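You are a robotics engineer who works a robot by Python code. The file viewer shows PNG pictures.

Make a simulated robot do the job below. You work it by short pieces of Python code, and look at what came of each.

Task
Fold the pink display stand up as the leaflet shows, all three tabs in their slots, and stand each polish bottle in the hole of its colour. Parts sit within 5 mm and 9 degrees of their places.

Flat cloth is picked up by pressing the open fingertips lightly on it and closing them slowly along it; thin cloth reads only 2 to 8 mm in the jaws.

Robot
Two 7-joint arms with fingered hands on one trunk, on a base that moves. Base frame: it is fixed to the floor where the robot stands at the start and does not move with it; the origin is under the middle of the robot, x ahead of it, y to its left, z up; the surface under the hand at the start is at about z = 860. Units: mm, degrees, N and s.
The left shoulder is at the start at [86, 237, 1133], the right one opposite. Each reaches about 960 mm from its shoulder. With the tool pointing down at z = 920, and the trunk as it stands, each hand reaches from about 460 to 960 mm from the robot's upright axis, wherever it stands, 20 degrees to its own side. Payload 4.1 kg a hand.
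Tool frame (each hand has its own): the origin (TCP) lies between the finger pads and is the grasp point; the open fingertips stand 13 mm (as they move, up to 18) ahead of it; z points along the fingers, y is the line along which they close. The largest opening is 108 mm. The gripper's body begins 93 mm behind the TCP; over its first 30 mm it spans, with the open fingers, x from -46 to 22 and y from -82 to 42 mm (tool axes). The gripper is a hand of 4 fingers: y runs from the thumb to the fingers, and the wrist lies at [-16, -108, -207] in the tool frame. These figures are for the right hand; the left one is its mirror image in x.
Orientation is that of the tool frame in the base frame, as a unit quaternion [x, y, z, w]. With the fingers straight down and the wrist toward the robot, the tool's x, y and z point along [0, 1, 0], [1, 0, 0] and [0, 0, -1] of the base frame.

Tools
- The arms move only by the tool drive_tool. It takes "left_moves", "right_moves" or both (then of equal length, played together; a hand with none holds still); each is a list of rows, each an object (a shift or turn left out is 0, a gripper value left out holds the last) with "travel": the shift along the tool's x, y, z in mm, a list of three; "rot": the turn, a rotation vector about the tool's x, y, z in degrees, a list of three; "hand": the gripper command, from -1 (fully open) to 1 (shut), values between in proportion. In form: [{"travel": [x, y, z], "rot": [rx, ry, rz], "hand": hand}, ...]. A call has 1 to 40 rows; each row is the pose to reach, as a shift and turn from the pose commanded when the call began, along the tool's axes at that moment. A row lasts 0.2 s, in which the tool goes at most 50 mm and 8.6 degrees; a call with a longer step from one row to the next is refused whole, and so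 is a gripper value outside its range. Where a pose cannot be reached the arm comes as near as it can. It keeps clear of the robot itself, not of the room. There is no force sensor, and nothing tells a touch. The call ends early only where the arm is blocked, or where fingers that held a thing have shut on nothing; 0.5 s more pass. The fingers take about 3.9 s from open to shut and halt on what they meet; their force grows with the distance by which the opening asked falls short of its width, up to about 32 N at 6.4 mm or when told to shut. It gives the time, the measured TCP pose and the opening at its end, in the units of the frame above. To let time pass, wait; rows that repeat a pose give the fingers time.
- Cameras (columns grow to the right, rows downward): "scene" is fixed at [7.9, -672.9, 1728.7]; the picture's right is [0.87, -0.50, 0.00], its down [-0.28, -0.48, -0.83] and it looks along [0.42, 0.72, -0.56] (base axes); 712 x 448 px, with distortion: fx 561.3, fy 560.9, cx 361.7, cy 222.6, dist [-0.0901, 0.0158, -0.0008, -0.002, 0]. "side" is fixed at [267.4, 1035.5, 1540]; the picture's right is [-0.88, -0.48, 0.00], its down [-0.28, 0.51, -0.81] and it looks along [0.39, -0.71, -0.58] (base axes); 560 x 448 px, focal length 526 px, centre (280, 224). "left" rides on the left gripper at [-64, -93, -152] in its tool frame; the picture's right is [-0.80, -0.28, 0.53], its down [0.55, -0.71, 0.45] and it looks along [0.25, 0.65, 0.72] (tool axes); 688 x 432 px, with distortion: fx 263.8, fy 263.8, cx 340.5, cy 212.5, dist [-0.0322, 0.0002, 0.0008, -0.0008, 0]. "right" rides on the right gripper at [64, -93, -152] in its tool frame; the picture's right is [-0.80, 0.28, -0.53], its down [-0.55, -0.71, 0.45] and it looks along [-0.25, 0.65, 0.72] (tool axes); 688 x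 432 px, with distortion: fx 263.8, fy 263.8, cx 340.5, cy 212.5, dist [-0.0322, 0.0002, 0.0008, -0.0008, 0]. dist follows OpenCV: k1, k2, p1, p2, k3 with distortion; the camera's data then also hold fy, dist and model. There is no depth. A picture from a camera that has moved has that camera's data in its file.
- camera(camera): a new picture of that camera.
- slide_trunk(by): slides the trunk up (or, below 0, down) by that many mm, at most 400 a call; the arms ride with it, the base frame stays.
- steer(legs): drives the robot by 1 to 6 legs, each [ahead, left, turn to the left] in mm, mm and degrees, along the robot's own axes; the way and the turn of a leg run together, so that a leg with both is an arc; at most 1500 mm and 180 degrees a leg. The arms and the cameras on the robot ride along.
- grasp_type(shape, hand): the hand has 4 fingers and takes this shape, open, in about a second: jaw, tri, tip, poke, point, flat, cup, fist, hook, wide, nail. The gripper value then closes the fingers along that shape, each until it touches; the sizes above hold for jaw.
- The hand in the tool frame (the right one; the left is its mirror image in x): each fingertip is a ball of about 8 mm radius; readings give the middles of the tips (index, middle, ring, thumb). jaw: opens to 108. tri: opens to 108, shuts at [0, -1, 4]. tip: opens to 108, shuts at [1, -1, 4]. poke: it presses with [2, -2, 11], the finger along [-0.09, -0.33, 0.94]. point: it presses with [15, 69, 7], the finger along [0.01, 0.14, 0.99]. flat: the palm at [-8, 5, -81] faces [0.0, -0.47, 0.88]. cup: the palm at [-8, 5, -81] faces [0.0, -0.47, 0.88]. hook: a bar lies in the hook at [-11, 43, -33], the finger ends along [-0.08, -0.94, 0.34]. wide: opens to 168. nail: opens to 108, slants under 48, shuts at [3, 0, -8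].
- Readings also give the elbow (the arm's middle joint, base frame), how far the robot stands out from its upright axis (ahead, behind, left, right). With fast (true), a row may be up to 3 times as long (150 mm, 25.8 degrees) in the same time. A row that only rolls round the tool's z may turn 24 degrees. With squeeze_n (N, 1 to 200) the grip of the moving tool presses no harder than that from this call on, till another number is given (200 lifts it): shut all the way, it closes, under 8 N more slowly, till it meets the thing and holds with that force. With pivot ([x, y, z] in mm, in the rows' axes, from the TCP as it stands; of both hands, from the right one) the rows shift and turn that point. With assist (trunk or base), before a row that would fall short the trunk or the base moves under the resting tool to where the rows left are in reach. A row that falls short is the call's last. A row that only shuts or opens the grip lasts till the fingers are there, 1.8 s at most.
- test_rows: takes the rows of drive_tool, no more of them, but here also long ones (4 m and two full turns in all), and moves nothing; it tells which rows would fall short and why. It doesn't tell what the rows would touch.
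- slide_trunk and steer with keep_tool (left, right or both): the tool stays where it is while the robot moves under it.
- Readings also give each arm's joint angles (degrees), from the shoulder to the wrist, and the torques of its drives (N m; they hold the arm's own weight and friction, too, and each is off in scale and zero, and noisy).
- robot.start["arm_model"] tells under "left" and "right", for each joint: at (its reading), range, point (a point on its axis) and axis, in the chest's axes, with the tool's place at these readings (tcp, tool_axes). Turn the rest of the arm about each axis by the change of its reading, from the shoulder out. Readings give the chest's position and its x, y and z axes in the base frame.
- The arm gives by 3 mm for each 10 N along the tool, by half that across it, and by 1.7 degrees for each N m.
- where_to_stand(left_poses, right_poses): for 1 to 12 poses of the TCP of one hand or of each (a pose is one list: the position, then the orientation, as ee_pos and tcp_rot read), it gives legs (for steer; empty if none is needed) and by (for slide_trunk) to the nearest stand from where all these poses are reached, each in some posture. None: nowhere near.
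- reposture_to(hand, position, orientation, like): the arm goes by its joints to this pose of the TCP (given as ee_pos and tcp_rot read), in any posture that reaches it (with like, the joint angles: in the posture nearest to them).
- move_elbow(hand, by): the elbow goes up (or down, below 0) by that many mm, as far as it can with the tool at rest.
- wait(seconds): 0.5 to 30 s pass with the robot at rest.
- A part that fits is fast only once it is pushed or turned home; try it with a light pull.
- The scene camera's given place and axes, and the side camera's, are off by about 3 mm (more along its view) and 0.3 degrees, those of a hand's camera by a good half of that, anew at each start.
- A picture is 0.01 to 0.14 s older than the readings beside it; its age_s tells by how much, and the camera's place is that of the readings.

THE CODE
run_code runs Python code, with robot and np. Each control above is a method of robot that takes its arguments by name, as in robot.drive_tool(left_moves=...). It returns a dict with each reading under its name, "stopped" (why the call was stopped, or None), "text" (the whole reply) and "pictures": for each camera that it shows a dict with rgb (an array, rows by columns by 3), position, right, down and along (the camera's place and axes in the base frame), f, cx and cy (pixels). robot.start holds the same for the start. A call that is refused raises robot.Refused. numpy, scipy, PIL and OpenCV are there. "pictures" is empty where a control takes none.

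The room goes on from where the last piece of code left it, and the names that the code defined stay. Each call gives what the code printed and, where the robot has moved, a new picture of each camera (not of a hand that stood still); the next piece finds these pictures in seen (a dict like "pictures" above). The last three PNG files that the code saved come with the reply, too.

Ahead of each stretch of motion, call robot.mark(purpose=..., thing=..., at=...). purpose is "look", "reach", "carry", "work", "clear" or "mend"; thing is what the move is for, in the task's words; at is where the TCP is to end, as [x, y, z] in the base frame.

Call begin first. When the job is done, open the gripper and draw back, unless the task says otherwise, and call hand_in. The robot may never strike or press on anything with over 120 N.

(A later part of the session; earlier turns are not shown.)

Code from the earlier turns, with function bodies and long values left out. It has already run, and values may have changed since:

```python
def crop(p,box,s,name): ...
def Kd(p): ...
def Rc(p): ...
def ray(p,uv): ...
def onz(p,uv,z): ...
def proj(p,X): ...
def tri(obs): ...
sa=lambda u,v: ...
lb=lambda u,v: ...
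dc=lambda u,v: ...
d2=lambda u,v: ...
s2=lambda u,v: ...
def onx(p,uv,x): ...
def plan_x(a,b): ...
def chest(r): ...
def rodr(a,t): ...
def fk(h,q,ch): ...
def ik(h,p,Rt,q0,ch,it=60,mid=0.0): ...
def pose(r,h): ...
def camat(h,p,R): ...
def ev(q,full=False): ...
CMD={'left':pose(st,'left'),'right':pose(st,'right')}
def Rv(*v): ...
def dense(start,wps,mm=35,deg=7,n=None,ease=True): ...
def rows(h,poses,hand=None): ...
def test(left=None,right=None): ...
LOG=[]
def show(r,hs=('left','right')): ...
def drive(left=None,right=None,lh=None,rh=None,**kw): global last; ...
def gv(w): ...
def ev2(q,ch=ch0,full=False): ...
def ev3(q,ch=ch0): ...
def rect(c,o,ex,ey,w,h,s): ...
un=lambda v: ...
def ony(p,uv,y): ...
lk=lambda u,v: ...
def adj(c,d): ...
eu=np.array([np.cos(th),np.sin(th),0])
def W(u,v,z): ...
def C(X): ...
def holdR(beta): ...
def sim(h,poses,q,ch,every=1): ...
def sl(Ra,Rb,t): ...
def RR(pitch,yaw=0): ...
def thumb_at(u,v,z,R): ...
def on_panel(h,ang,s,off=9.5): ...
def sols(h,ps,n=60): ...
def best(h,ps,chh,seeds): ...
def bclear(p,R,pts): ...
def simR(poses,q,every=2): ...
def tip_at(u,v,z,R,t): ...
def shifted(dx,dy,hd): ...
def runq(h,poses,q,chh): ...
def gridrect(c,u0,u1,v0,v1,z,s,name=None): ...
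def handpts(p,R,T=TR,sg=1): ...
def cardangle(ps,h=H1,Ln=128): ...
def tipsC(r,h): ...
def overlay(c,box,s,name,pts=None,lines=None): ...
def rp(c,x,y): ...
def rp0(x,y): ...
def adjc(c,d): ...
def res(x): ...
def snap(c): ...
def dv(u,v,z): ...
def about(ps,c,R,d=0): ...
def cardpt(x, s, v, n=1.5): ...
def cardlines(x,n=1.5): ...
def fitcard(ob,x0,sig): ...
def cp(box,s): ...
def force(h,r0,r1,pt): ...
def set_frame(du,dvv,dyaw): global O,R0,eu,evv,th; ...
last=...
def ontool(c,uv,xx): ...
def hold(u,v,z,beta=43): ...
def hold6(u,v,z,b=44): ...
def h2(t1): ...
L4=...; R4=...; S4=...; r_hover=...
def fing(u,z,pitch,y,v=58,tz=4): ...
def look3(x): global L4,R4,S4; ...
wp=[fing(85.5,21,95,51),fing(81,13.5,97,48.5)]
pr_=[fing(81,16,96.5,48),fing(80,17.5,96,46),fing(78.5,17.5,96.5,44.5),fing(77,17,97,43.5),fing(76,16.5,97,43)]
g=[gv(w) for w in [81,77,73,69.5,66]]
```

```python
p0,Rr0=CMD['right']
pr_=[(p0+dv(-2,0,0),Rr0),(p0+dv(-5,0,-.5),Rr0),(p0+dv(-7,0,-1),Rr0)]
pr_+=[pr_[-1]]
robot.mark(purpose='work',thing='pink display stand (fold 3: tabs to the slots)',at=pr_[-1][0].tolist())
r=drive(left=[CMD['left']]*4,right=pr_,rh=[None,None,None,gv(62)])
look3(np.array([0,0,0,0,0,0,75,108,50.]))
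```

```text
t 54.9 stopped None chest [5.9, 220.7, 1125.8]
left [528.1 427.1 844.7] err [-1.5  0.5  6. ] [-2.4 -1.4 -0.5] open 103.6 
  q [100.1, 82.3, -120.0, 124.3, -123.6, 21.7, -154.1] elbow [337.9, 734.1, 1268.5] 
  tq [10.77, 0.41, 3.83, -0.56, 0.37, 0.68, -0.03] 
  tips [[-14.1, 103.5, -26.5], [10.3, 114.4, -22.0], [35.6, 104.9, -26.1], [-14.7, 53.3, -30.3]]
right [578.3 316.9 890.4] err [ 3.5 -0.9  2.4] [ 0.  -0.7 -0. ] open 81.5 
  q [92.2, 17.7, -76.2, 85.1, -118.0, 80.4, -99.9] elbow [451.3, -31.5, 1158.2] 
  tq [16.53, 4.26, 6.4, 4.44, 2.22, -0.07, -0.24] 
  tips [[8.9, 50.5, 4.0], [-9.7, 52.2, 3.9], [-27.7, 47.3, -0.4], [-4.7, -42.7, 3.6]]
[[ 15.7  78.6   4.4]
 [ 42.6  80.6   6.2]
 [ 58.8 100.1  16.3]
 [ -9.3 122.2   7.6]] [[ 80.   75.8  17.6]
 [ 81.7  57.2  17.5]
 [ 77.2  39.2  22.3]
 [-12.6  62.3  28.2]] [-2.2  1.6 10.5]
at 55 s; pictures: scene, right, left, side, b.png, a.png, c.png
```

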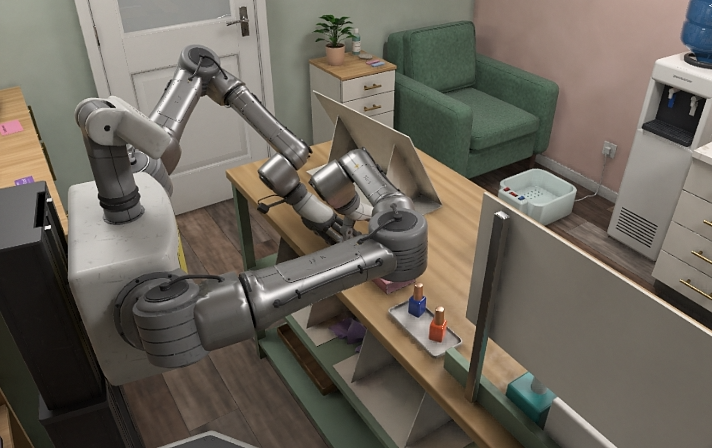

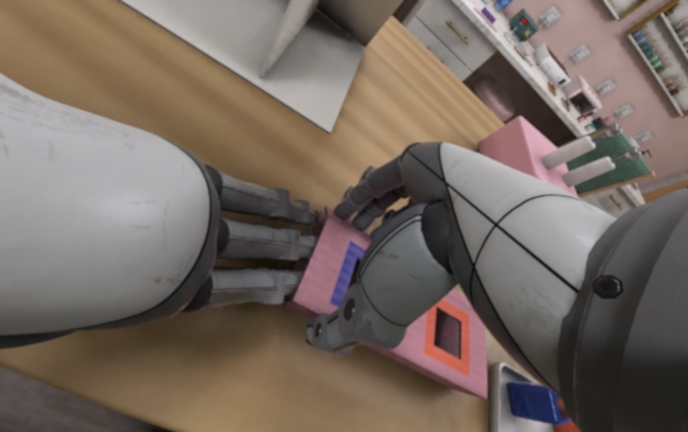

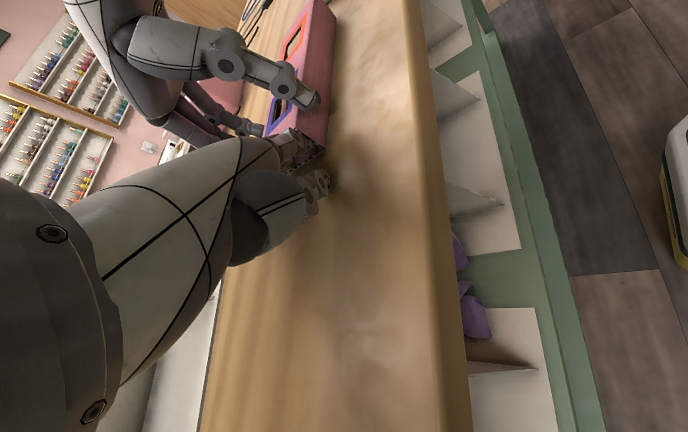

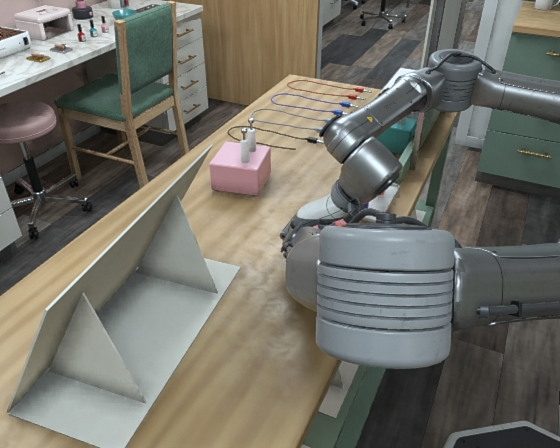

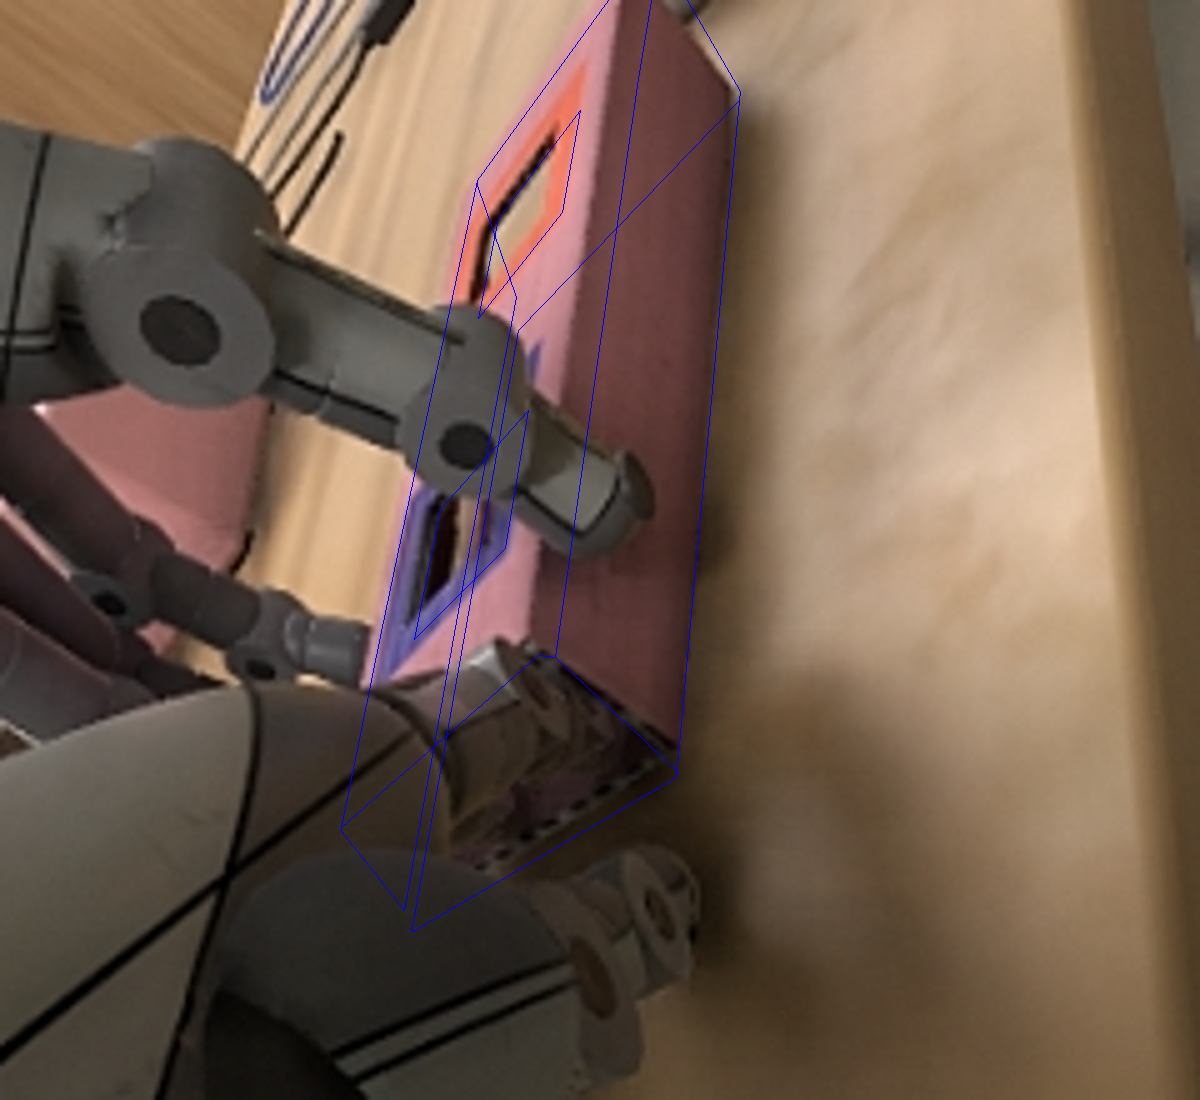

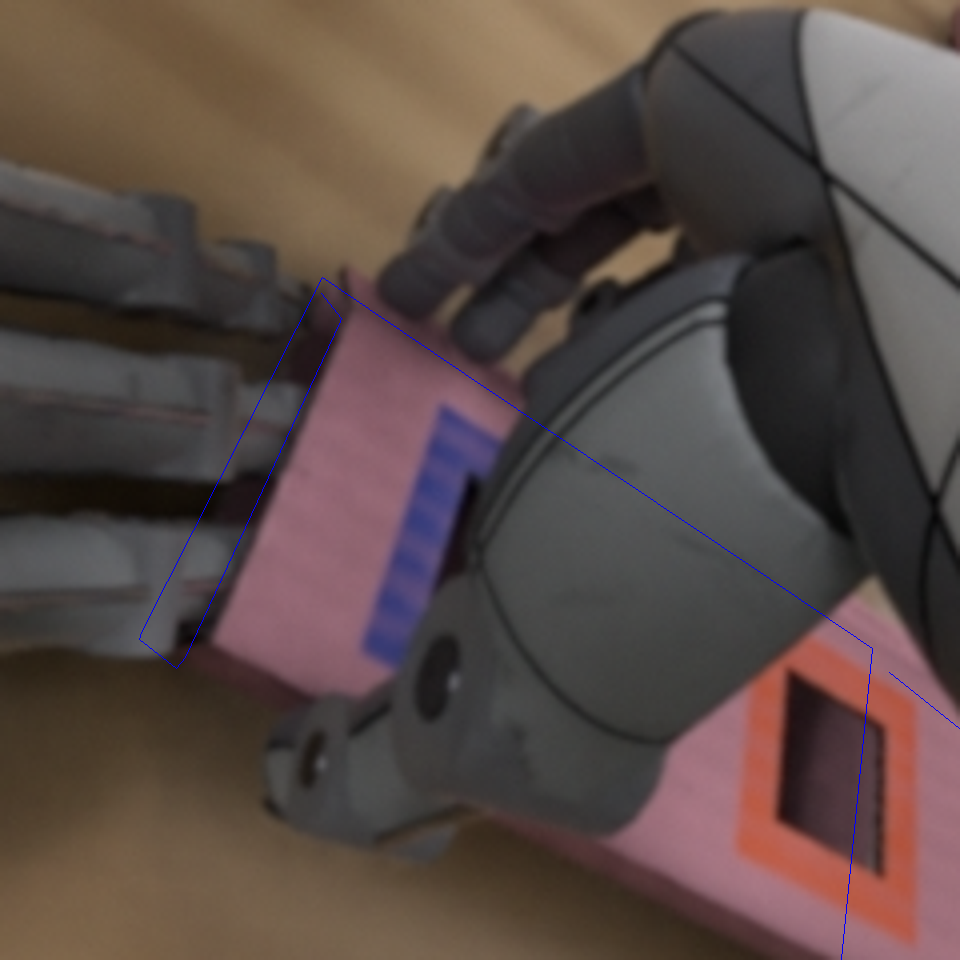

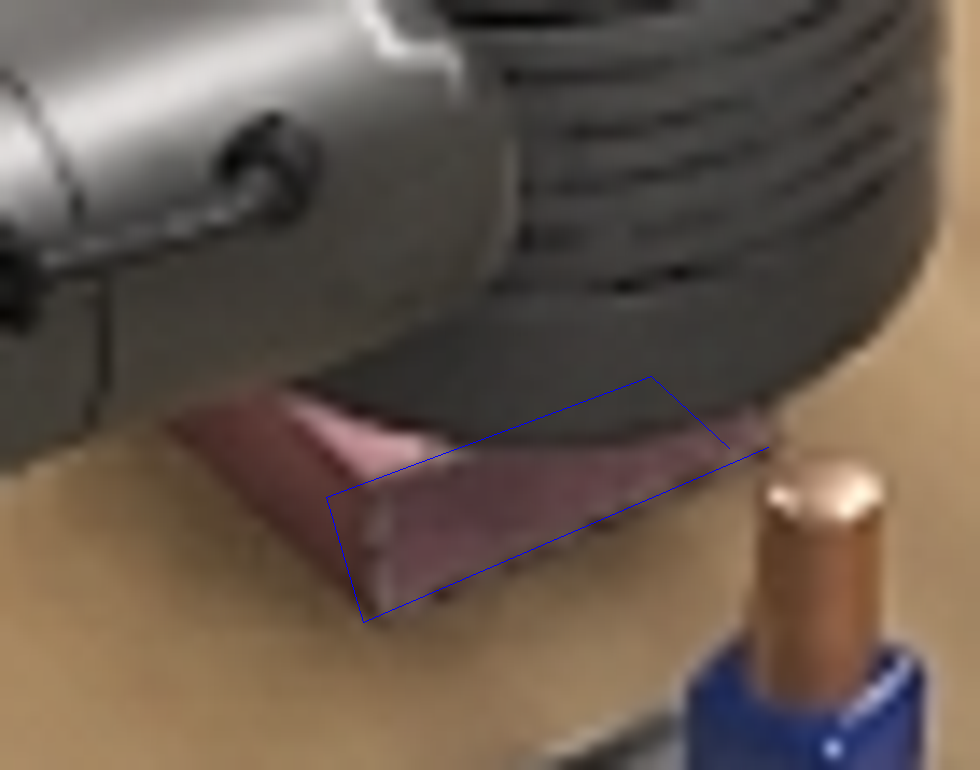

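```python
def avgsnap(n,k=6):
    cs=[snap(n) for i in range(k)];c=cs[0];c['rgb']=np.mean([a['rgb'] for a in cs],0).round().astype(np.uint8);return c
def gam(c,g=.6):
    c=dict(c);c['rgb']=(255*(c['rgb']/255.)**g).astype(np.uint8);return c
L4=avgsnap('left');R4=avgsnap('right');S4=avgsnap('scene')
crop(gam(L4,.7),(255,10,335,145),9,'a.png');crop(gam(R4),(300,190,380,260),12,'b.png');crop(gam(S4),(380,270,425,300),20,'c.png')
print(force('right',LOG[-2][1],last,W(80,65,15)),force('right',LOG[-4][1],LOG[-3][1],W(80,65,15)),force('right',LOG[-3][1],LOG[-2][1],W(80,65,15)))
print(last['text'])
```

```text
[ 4.4 -2.1  2.4] [-1.6 -3.2  3.3] [ 3.3  4.  -3.5]
clock: 54.9
left_ee_pos: [528.1, 427.1, 844.7]
left_tcp_rot: [0.957, 0.262, 0.121, -0.029]
left_opening: 103.6
left_shape: flat
left_fingertips: [[-14.1, 103.5, -26.5], [10.3, 114.4, -22.0], [35.6, 104.9, -26.1], [-14.7, 53.3, -30.3]]
left_joint angles: [100.1, 82.3, -120.0, 124.3, -123.6, 21.7, -154.1]
left_joint torques: [10.77, 0.41, 3.83, -0.56, 0.37, 0.68, -0.03]
left_elbow: [337.9, 734.1, 1268.5]
right_ee_pos: [578.3, 316.9, 890.4]
right_tcp_rot: [0.691, 0.721, -0.04, -0.038]
right_opening: 81.5
right_shape: jaw
right_fingertips: [[8.9, 50.5, 4.0], [-9.7, 52.2, 3.9], [-27.7, 47.3, -0.4], [-4.7, -42.7, 3.6]]
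right_joint angles: [92.2, 17.7, -76.2, 85.1, -118.0, 80.4, -99.9]
right_joint torques: [16.53, 4.26, 6.4, 4.44, 2.22, -0.07, -0.24]
right_elbow: [451.3, -31.5, 1158.2]
left joints allow a turn about the tool's z of: [0.0, -80.0]
right joints allow a turn about the tool's z of: [80.0, -50.0]
trunk travel left (down, up): [-632.0, 308.0]
robot x, y, heading: [3.3, 220.7, -6.2]
stands out: [649.0, 289.0, 635.0, 303.0]
chest position: [5.9, 220.7, 1125.8]
chest axes: [[0.9943, -0.1065, -0.003], [0.1065, 0.9943, -0.0019], [0.0032, 0.0016, 1.0]]
at 55 s; pictures: a.png, b.png, c.png
```

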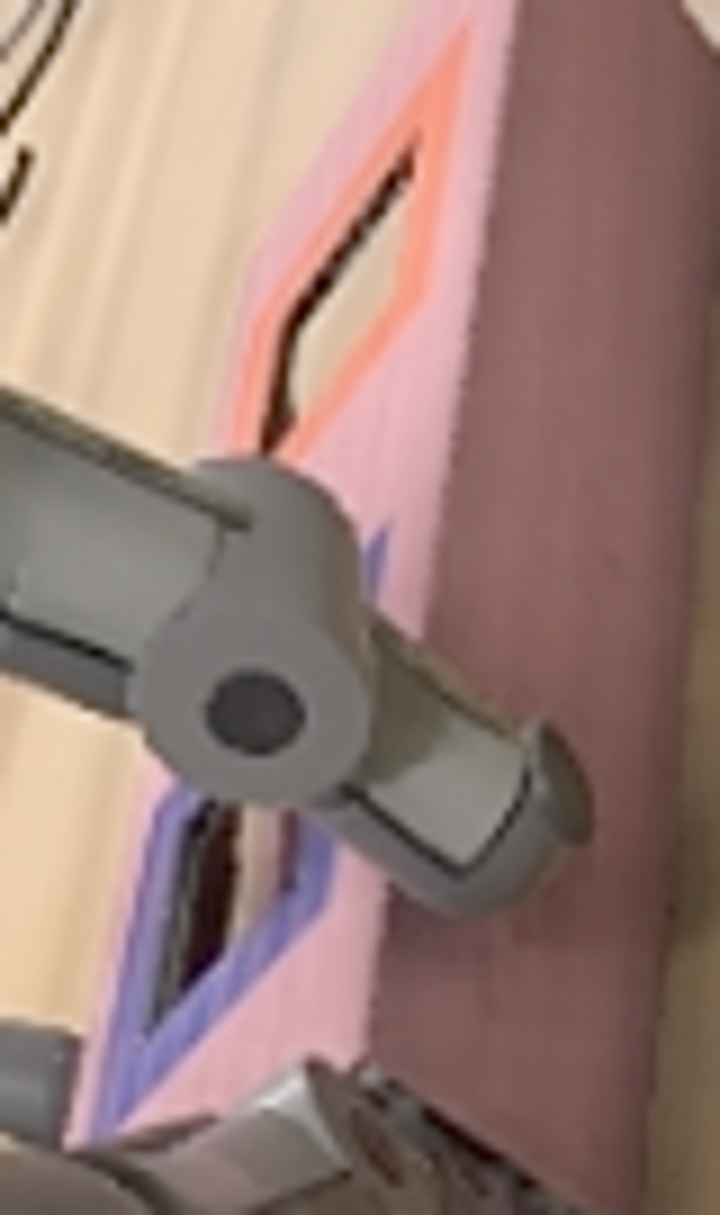

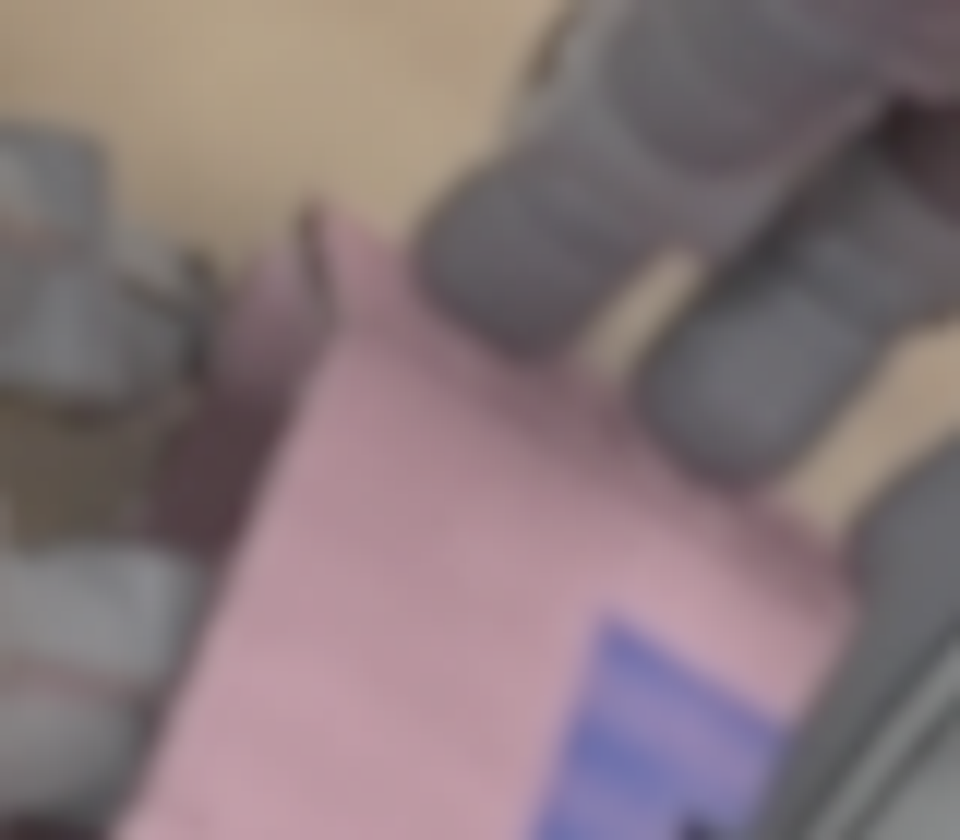

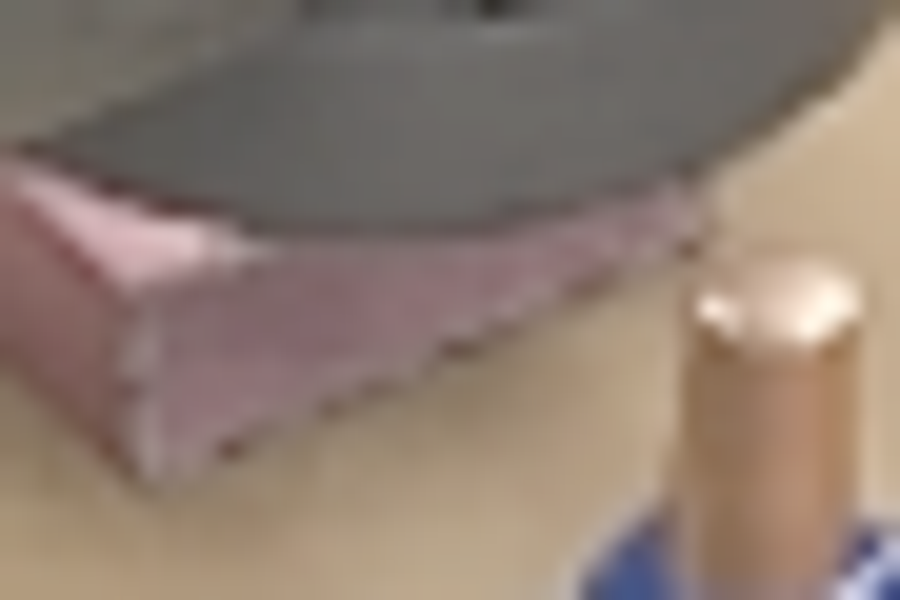

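```python
p0,Rr0=CMD['right']
pr_=[(p0+dv(1,0,1),Rr0),(p0+dv(2,0,2),Rr0),(p0+dv(2,0,2),Rr0)]
r=drive(right=pr_,rh=1,squeeze_n=30)
look3(np.array([-2,-2,0,0,0,0,85,99,40.]))
```

```text
t 56.0 stopped None chest [5.5, 220.5, 1125.8]
right [579.2 317.  893. ] err [ 2.4 -0.9  3. ] [-0.  -0.7 -0.2] open 81.5 
  q [92.2, 17.7, -76.2, 84.7, -117.7, 80.3, -100.2] elbow [451.3, -31.5, 1158.2] 
  tq [17.54, 5.63, 7.69, 3.51, 1.55, -0.2, -0.21] 
  tips [[8.9, 50.5, 4.0], [-9.7, 52.2, 3.9], [-27.7, 47.3, -0.4], [-4.7, -42.7, 3.6]]
[[ 18.9  79.7   5.4]
 [ 45.7  82.2   5.9]
 [ 60.3 100.3  16.8]
 [ -6.9 123.7   7.6]] [[ 80.9  75.8  20.2]
 [ 82.5  57.1  20.1]
 [ 78.1  39.2  24.9]
 [-11.7  62.5  30.8]] [-1.6 -0.5  9.7]
at 56 s; pictures: scene, left, side, b.png, a.png, c.png
```

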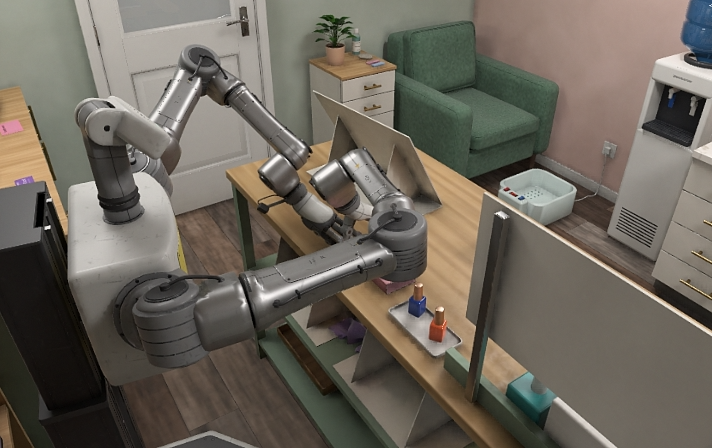

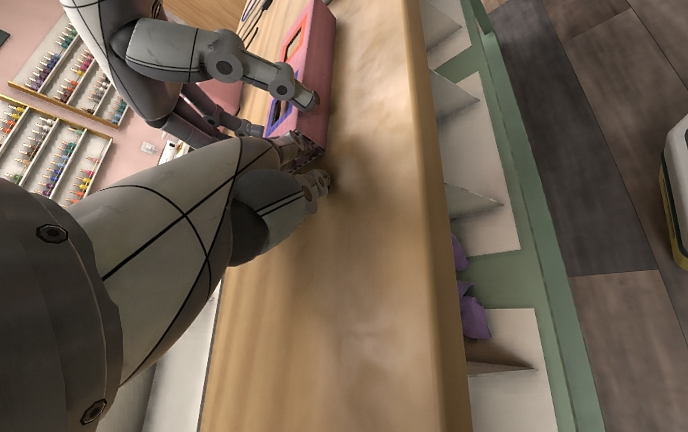

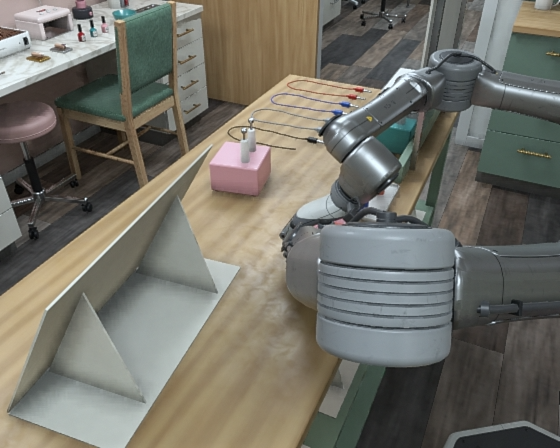

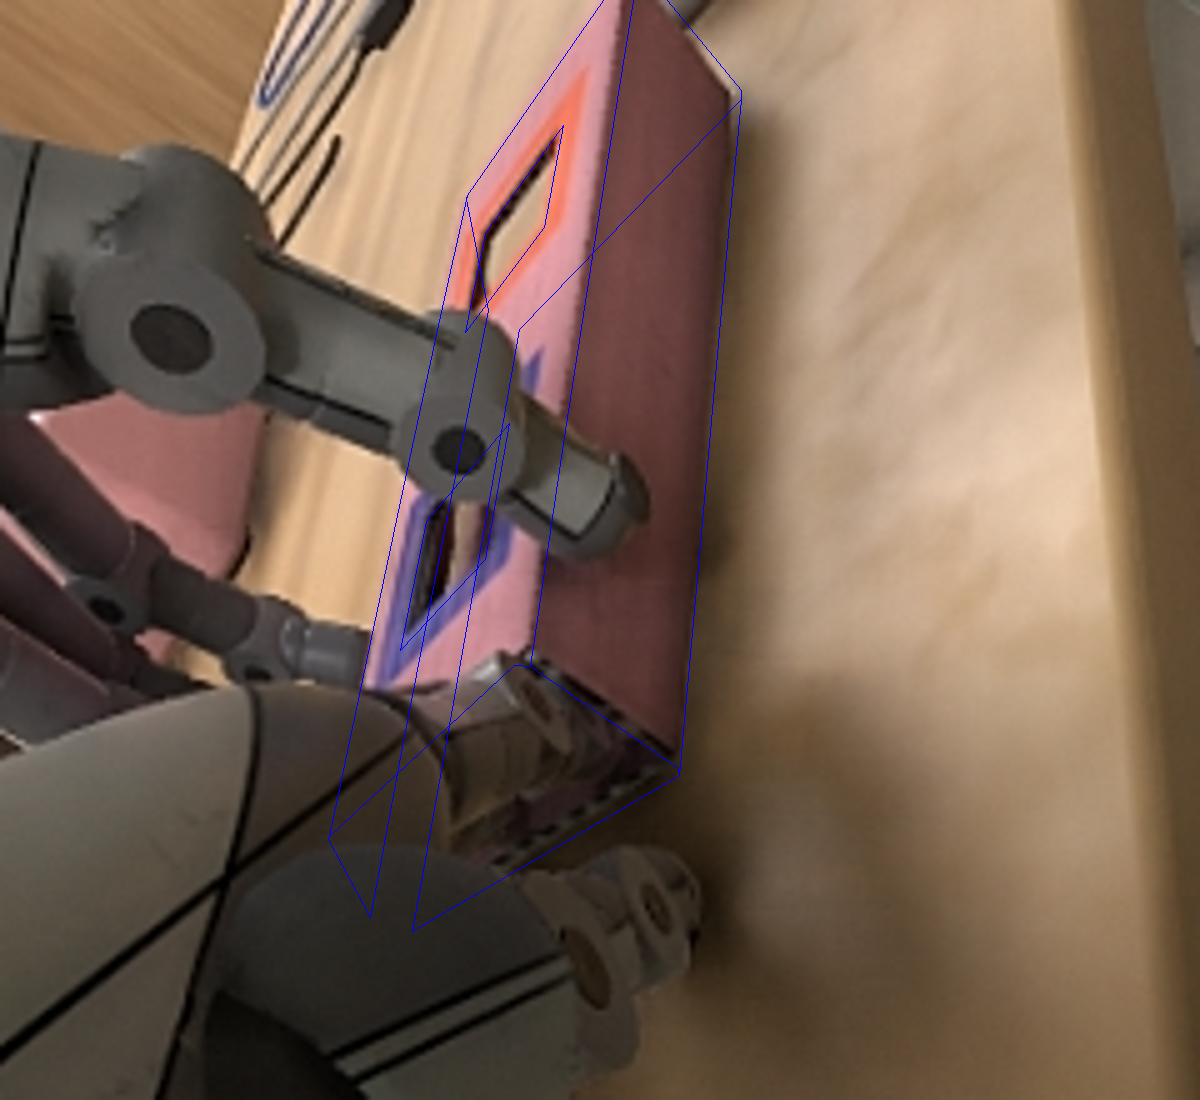

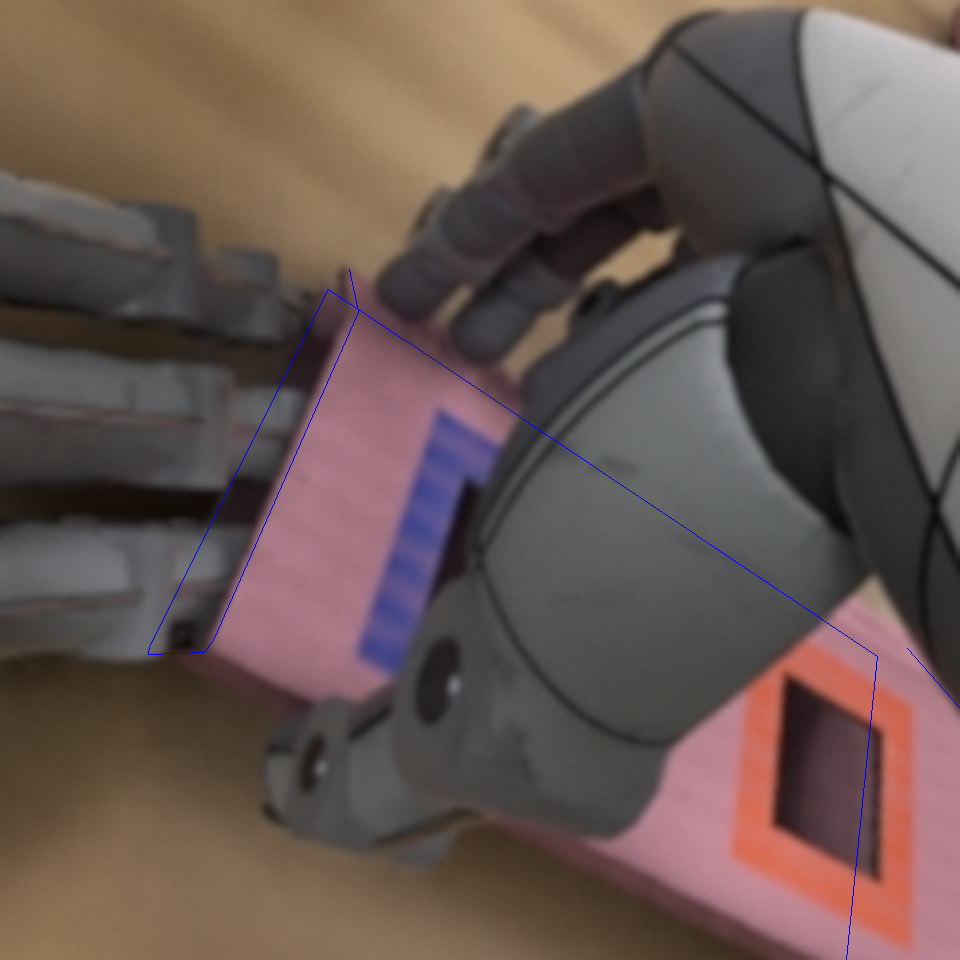

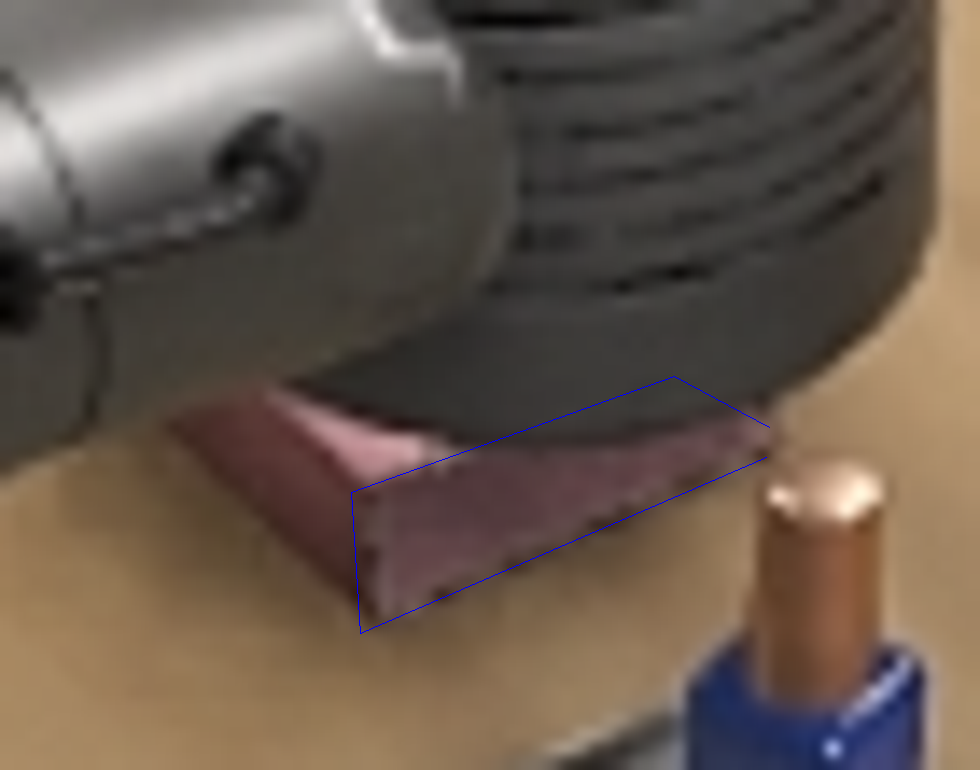

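```python
p0,Rr0=CMD['right']
pr_=[(p0+dv(*d),Rr0) for d in [(-1,0,1),(-3,0,2.5),(-6,0,4),(-8,0,5)]]
robot.mark(purpose='work',thing='pink display stand (fold 3: crease the tab flap)',at=pr_[-1][0].tolist())
r=drive(right=pr_,rh=gv(64))
look3(np.array([0,-1,0,0,0,0,75,104,42.]))
```

```text
t 57.3 stopped None chest [5.9, 220.7, 1125.8]
right [572.6 316.7 897.9] err [ 3.7 -0.8  2.9] [-0.  -0.7 -0.2] open 80.8 
  q [92.7, 18.1, -75.9, 86.3, -117.3, 81.2, -99.2] elbow [450.5, -32.5, 1163.8] 
  tq [18.22, 5.45, 7.6, 4.65, 2.24, -0.01, -0.19] 
  tips [[8.9, 50.5, 4.0], [-10.3, 53.2, 3.0], [-27.7, 47.3, -0.4], [-3.6, -39.3, 2.4]]
[[ 17.5  80.3   5.1]
 [ 45.6  81.6   5.3]
 [ 60.4 100.7  16.7]
 [ -6.6 123.2   8. ]] [[ 74.3  75.7  25.1]
 [ 77.   56.5  25.8]
 [ 71.5  39.2  29.8]
 [-14.8  63.6  36.5]] [-2.8  0.   9.9]
at 58 s; pictures: scene, right, left, side, b.png, a.png, c.png
```

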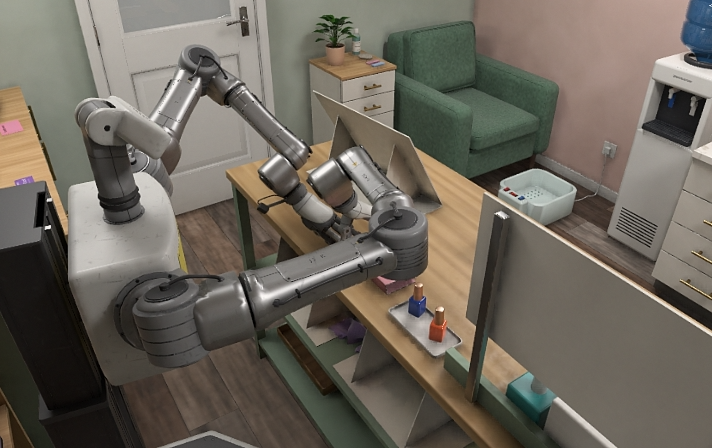

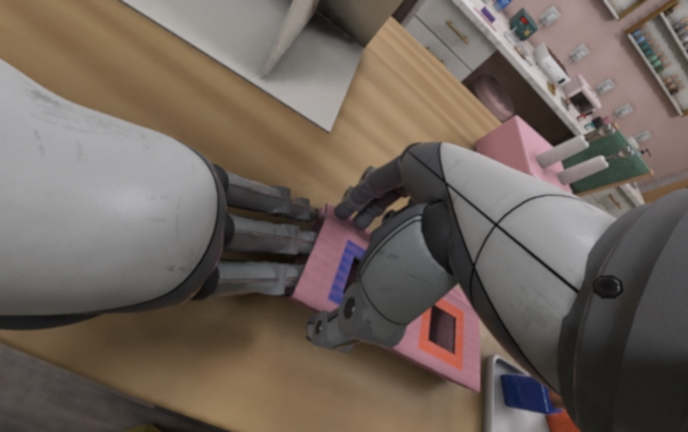

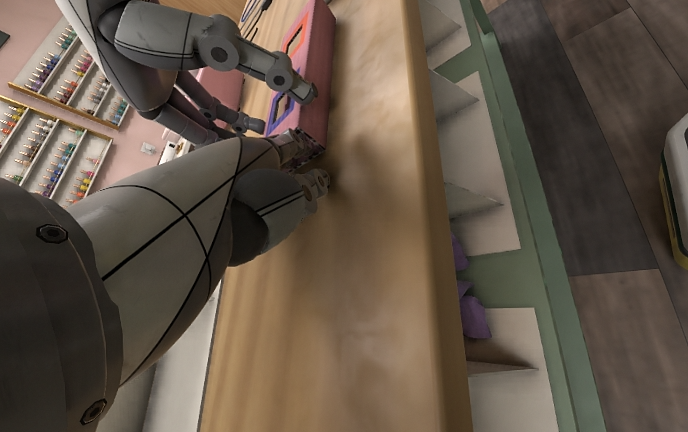

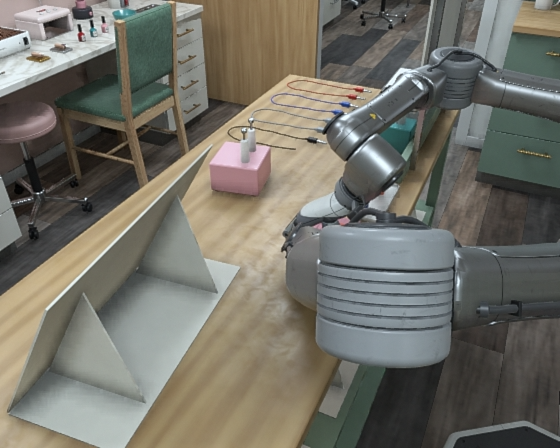

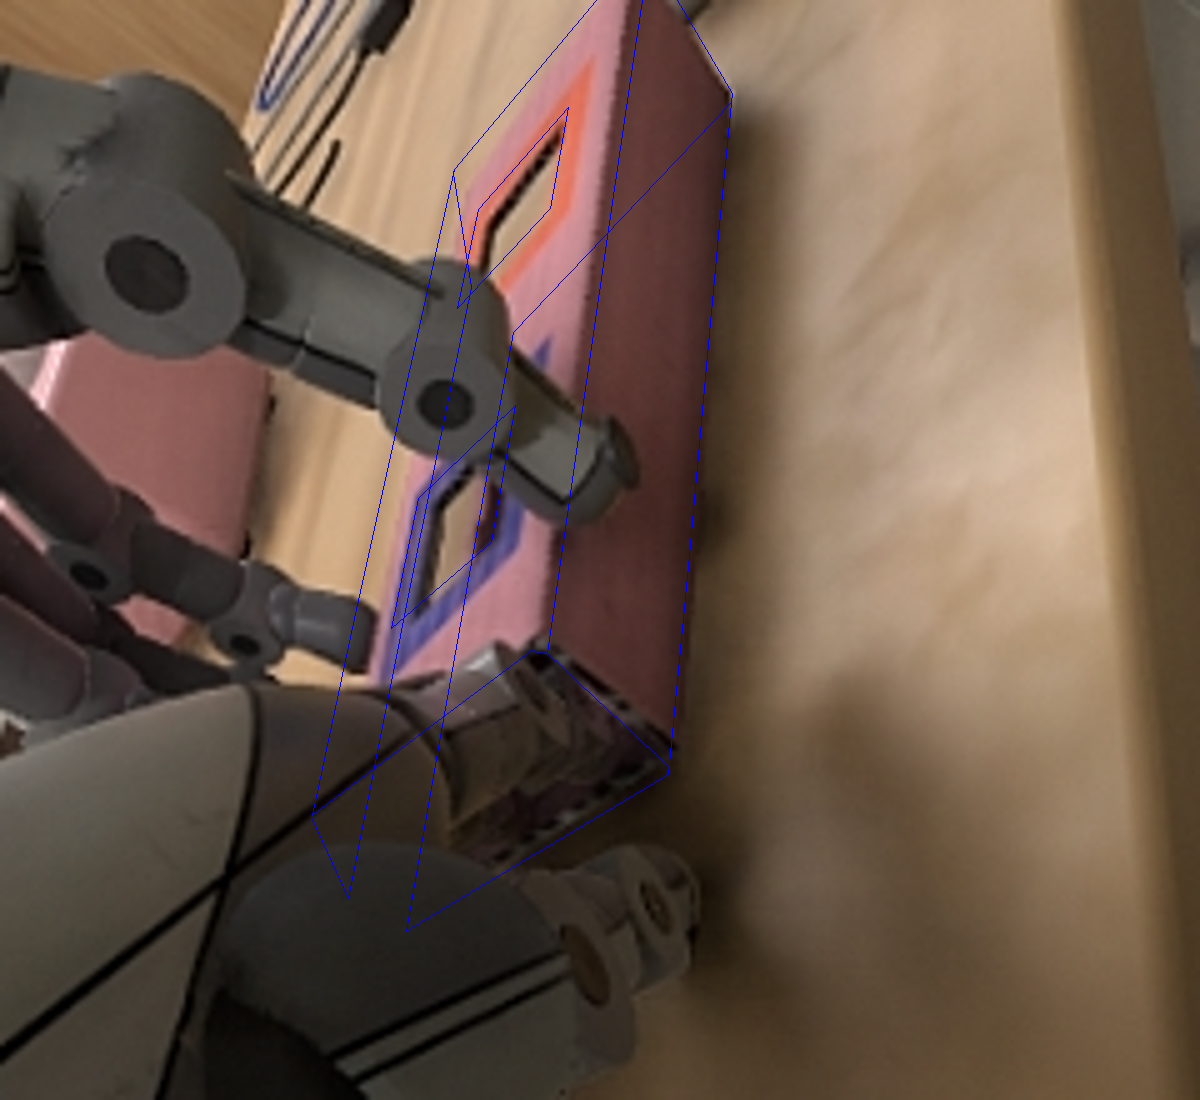

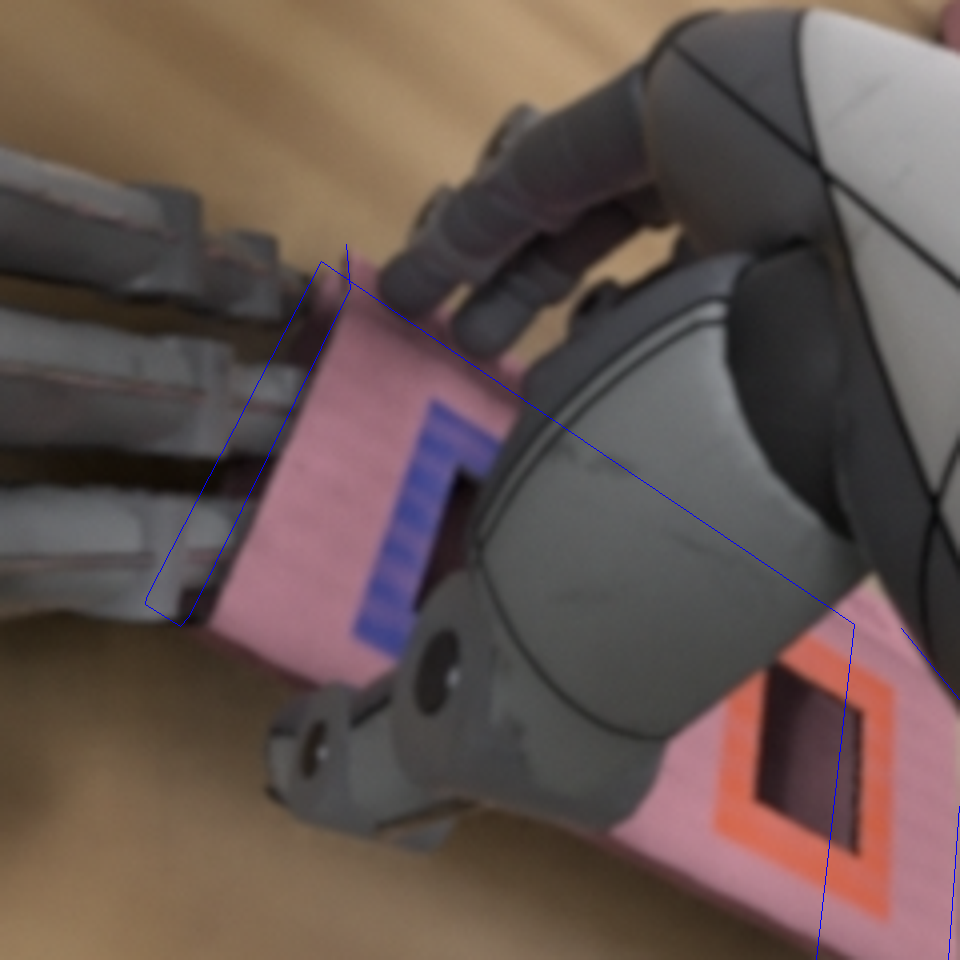

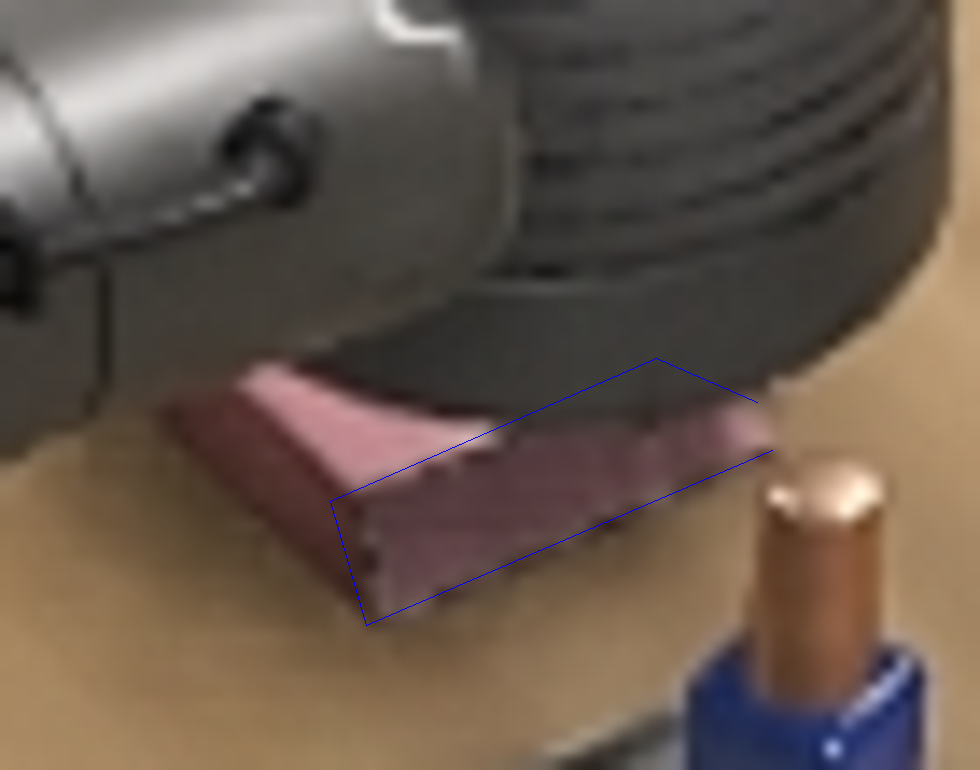

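```python
b_=cp((190,0),5);a_=cp((240,140),4);c_=cp((360,250),14)
FN,FF=65-23.8,65+23.8
ob=[(L4,(FN,18.2,-1.5),b_(551,335)),(L4,(FN,65.8,-1.5),b_(521,548)),(L4,(FN,-65.8,-1.5),b_(596,55)),(L4,(FN,-18.2,-1.5),b_(570,213)),(L4,(.01,90,-1.5),b_(677,748)),(L4,(.01,-90,-1.5),b_(731,95)),
(R4,(FF,65.8,-1.5),a_(435,398)),(R4,(FN,65.8,-1.5),a_(351,633)),(R4,(FN,-18.2,-1.5),a_(712,832)),(R4,(FN,-65.8,-1.5),a_(890,920)),(R4,(FF,-65.8,-1.5),a_(895,687)),(R4,(128,90,-1.5),a_(357,252)),(S4,(0,-90,0),c_(382,612))]
x=fitcard(ob,[0,-1,0,0,0,0,78,104,35],np.array([20,20,1,.5,.5,10,20,20,20]))
print([cardpt(x,s,60,0)[[0,2]].round(1).tolist() for s in (-84.5,-66.4,0,32,98.3,131)])
overlay(L4,(190,0,430,220),5,'b.png',None,cardlines(x,-1.5))
for k in range(-8,0):
    rr=LOG[k][1];print(rr['clock'],rr['right_joint torques'],force('right',LOG[-7][1],rr,W(80,65,20)))
```

```text
[0.9, -4.6, -0.9, -0.4, -0.0, 1.0, 77.9, 102.7, 38.3] res [-0.7, 1.6, -0.6, -0.1, -1.4, 0.7, -0.6, -0.8, 0.5, 0.7, -0.9, -0.6, 0.9, 1.6, 0.7, 0.7, 0.5, -0.3, -2.1, 0.0, 0.3, 1.9, -1.2, -0.9, 0.6, 1.6]
[[84.4, -2.8], [66.3, -2.8], [-0.1, -2.8], [-6.8, 28.5], [59.5, 27.7], [84.9, 7.2]]
42.7 [15.16, 6.92, 8.11, 1.96, 0.06, 0.02, -0.01] [ 1.4 -1.1  3.3]
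47.9 [18.25, 9.25, 8.05, 1.18, -0.2, -0.29, -0.03] [-0. -0. -0.]
50.0 [17.96, 8.27, 7.39, 2.41, 0.2, -0.38, 0.0] [2.5 0.2 0.4]
51.9 [17.17, 6.23, 6.97, 1.84, 0.46, -0.55, -0.15] [ 0.9 -3.1  3.7]
53.4 [17.76, 7.95, 7.12, 2.69, 0.83, -0.09, -0.06] [4.3 1.  0.2]
54.9 [16.53, 4.26, 6.4, 4.44, 2.22, -0.07, -0.24] [ 8.7 -1.2  2.6]
56.0 [17.54, 5.63, 7.69, 3.51, 1.55, -0.2, -0.21] [ 6.4 -1.3  0.6]
57.3 [18.22, 5.45, 7.6, 4.65, 2.24, -0.01, -0.19] [ 9.9  0.4 -1.5]
at 58 s; pictures: b.png
```

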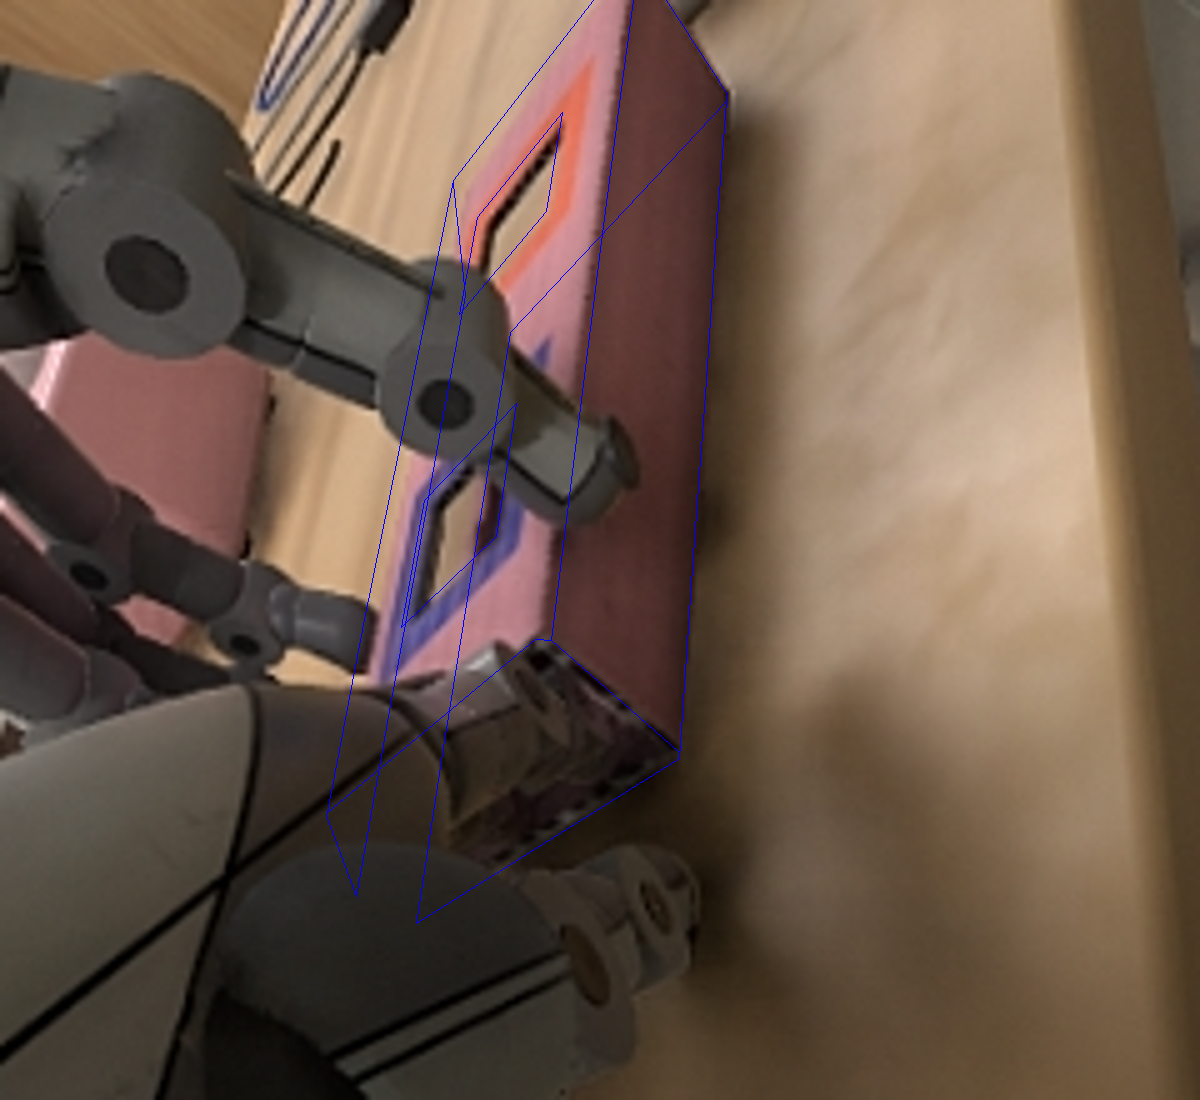

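```python
set_frame(.9,-3.7,.9)
p0,Rr0=CMD['right'];print(C(p0),C(p0+Rr0@[-10,47,4]))
tg=fing(87,26.5,94,55.5,v=59)
pr_=dense(CMD['right'],[tg],n=5)
hl=about(CMD['left'],W(33,84,5),Rv(*(eu*1.2)),dv(0,-.5,-3))
pl_=dense(CMD['left'],[hl],n=5)
robot.mark(purpose='mend',thing='pink display stand (fingertips back to the flap edge)',at=tg[0].tolist())
r=drive(left=pl_,right=pr_,rh=gv(95))
look3(np.array([0,0,0,0,0,0,83,100,18.]))
```

```text
frame [552.1 245.  863.3] 3.3858007053204666
[21.  71.4 31.7] [67.  60.7 22. ]
t 60.0 stopped None chest [3.5, 221.0, 1125.9]
left [530.1 427.3 845.6] err [0.5 0.6 7.8] [-2.9 -1.2 -0.4] open 103.6 
  q [100.5, 81.6, -120.0, 124.2, -123.0, 22.7, -154.0] elbow [338.4, 731.3, 1266.1] 
  tq [8.26, 0.27, 3.25, -0.1, 0.0, 1.01, -0.12] 
  tips [[-11.7, 104.4, -26.6], [10.8, 116.3, -23.7], [35.6, 104.9, -26.1], [-13.7, 53.7, -30.2]]
right [581.4 315.3 898.3] err [ 1.5 -0.5  0.6] [-0.3 -0.2 -0.2] open 95.4 
  q [93.0, 18.4, -76.6, 86.5, -119.4, 80.0, -99.3] elbow [450.1, -32.3, 1165.7] 
  tq [20.25, 8.24, 8.87, 2.83, 0.36, -0.3, -0.12] 
  tips [[8.5, 55.3, 3.4], [-9.5, 54.1, 4.1], [-27.9, 55.6, -0.2], [-6.7, -55.5, 2.9]]
[[ 20.7  82.1   4.5]
 [ 46.2  81.8   7.3]
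 [ 61.8 102.7  15.9]
 [ -5.  125.9   7.8]] [[ 88.4  76.7  27.9]
 [ 87.1  58.7  27.4]
 [ 88.8  40.3  31.6]
 [-22.2  61.9  35.8]] [-1.6  1.4 13.4]
at 60 s; pictures: scene, right, side, b.png, a.png, c.png
```

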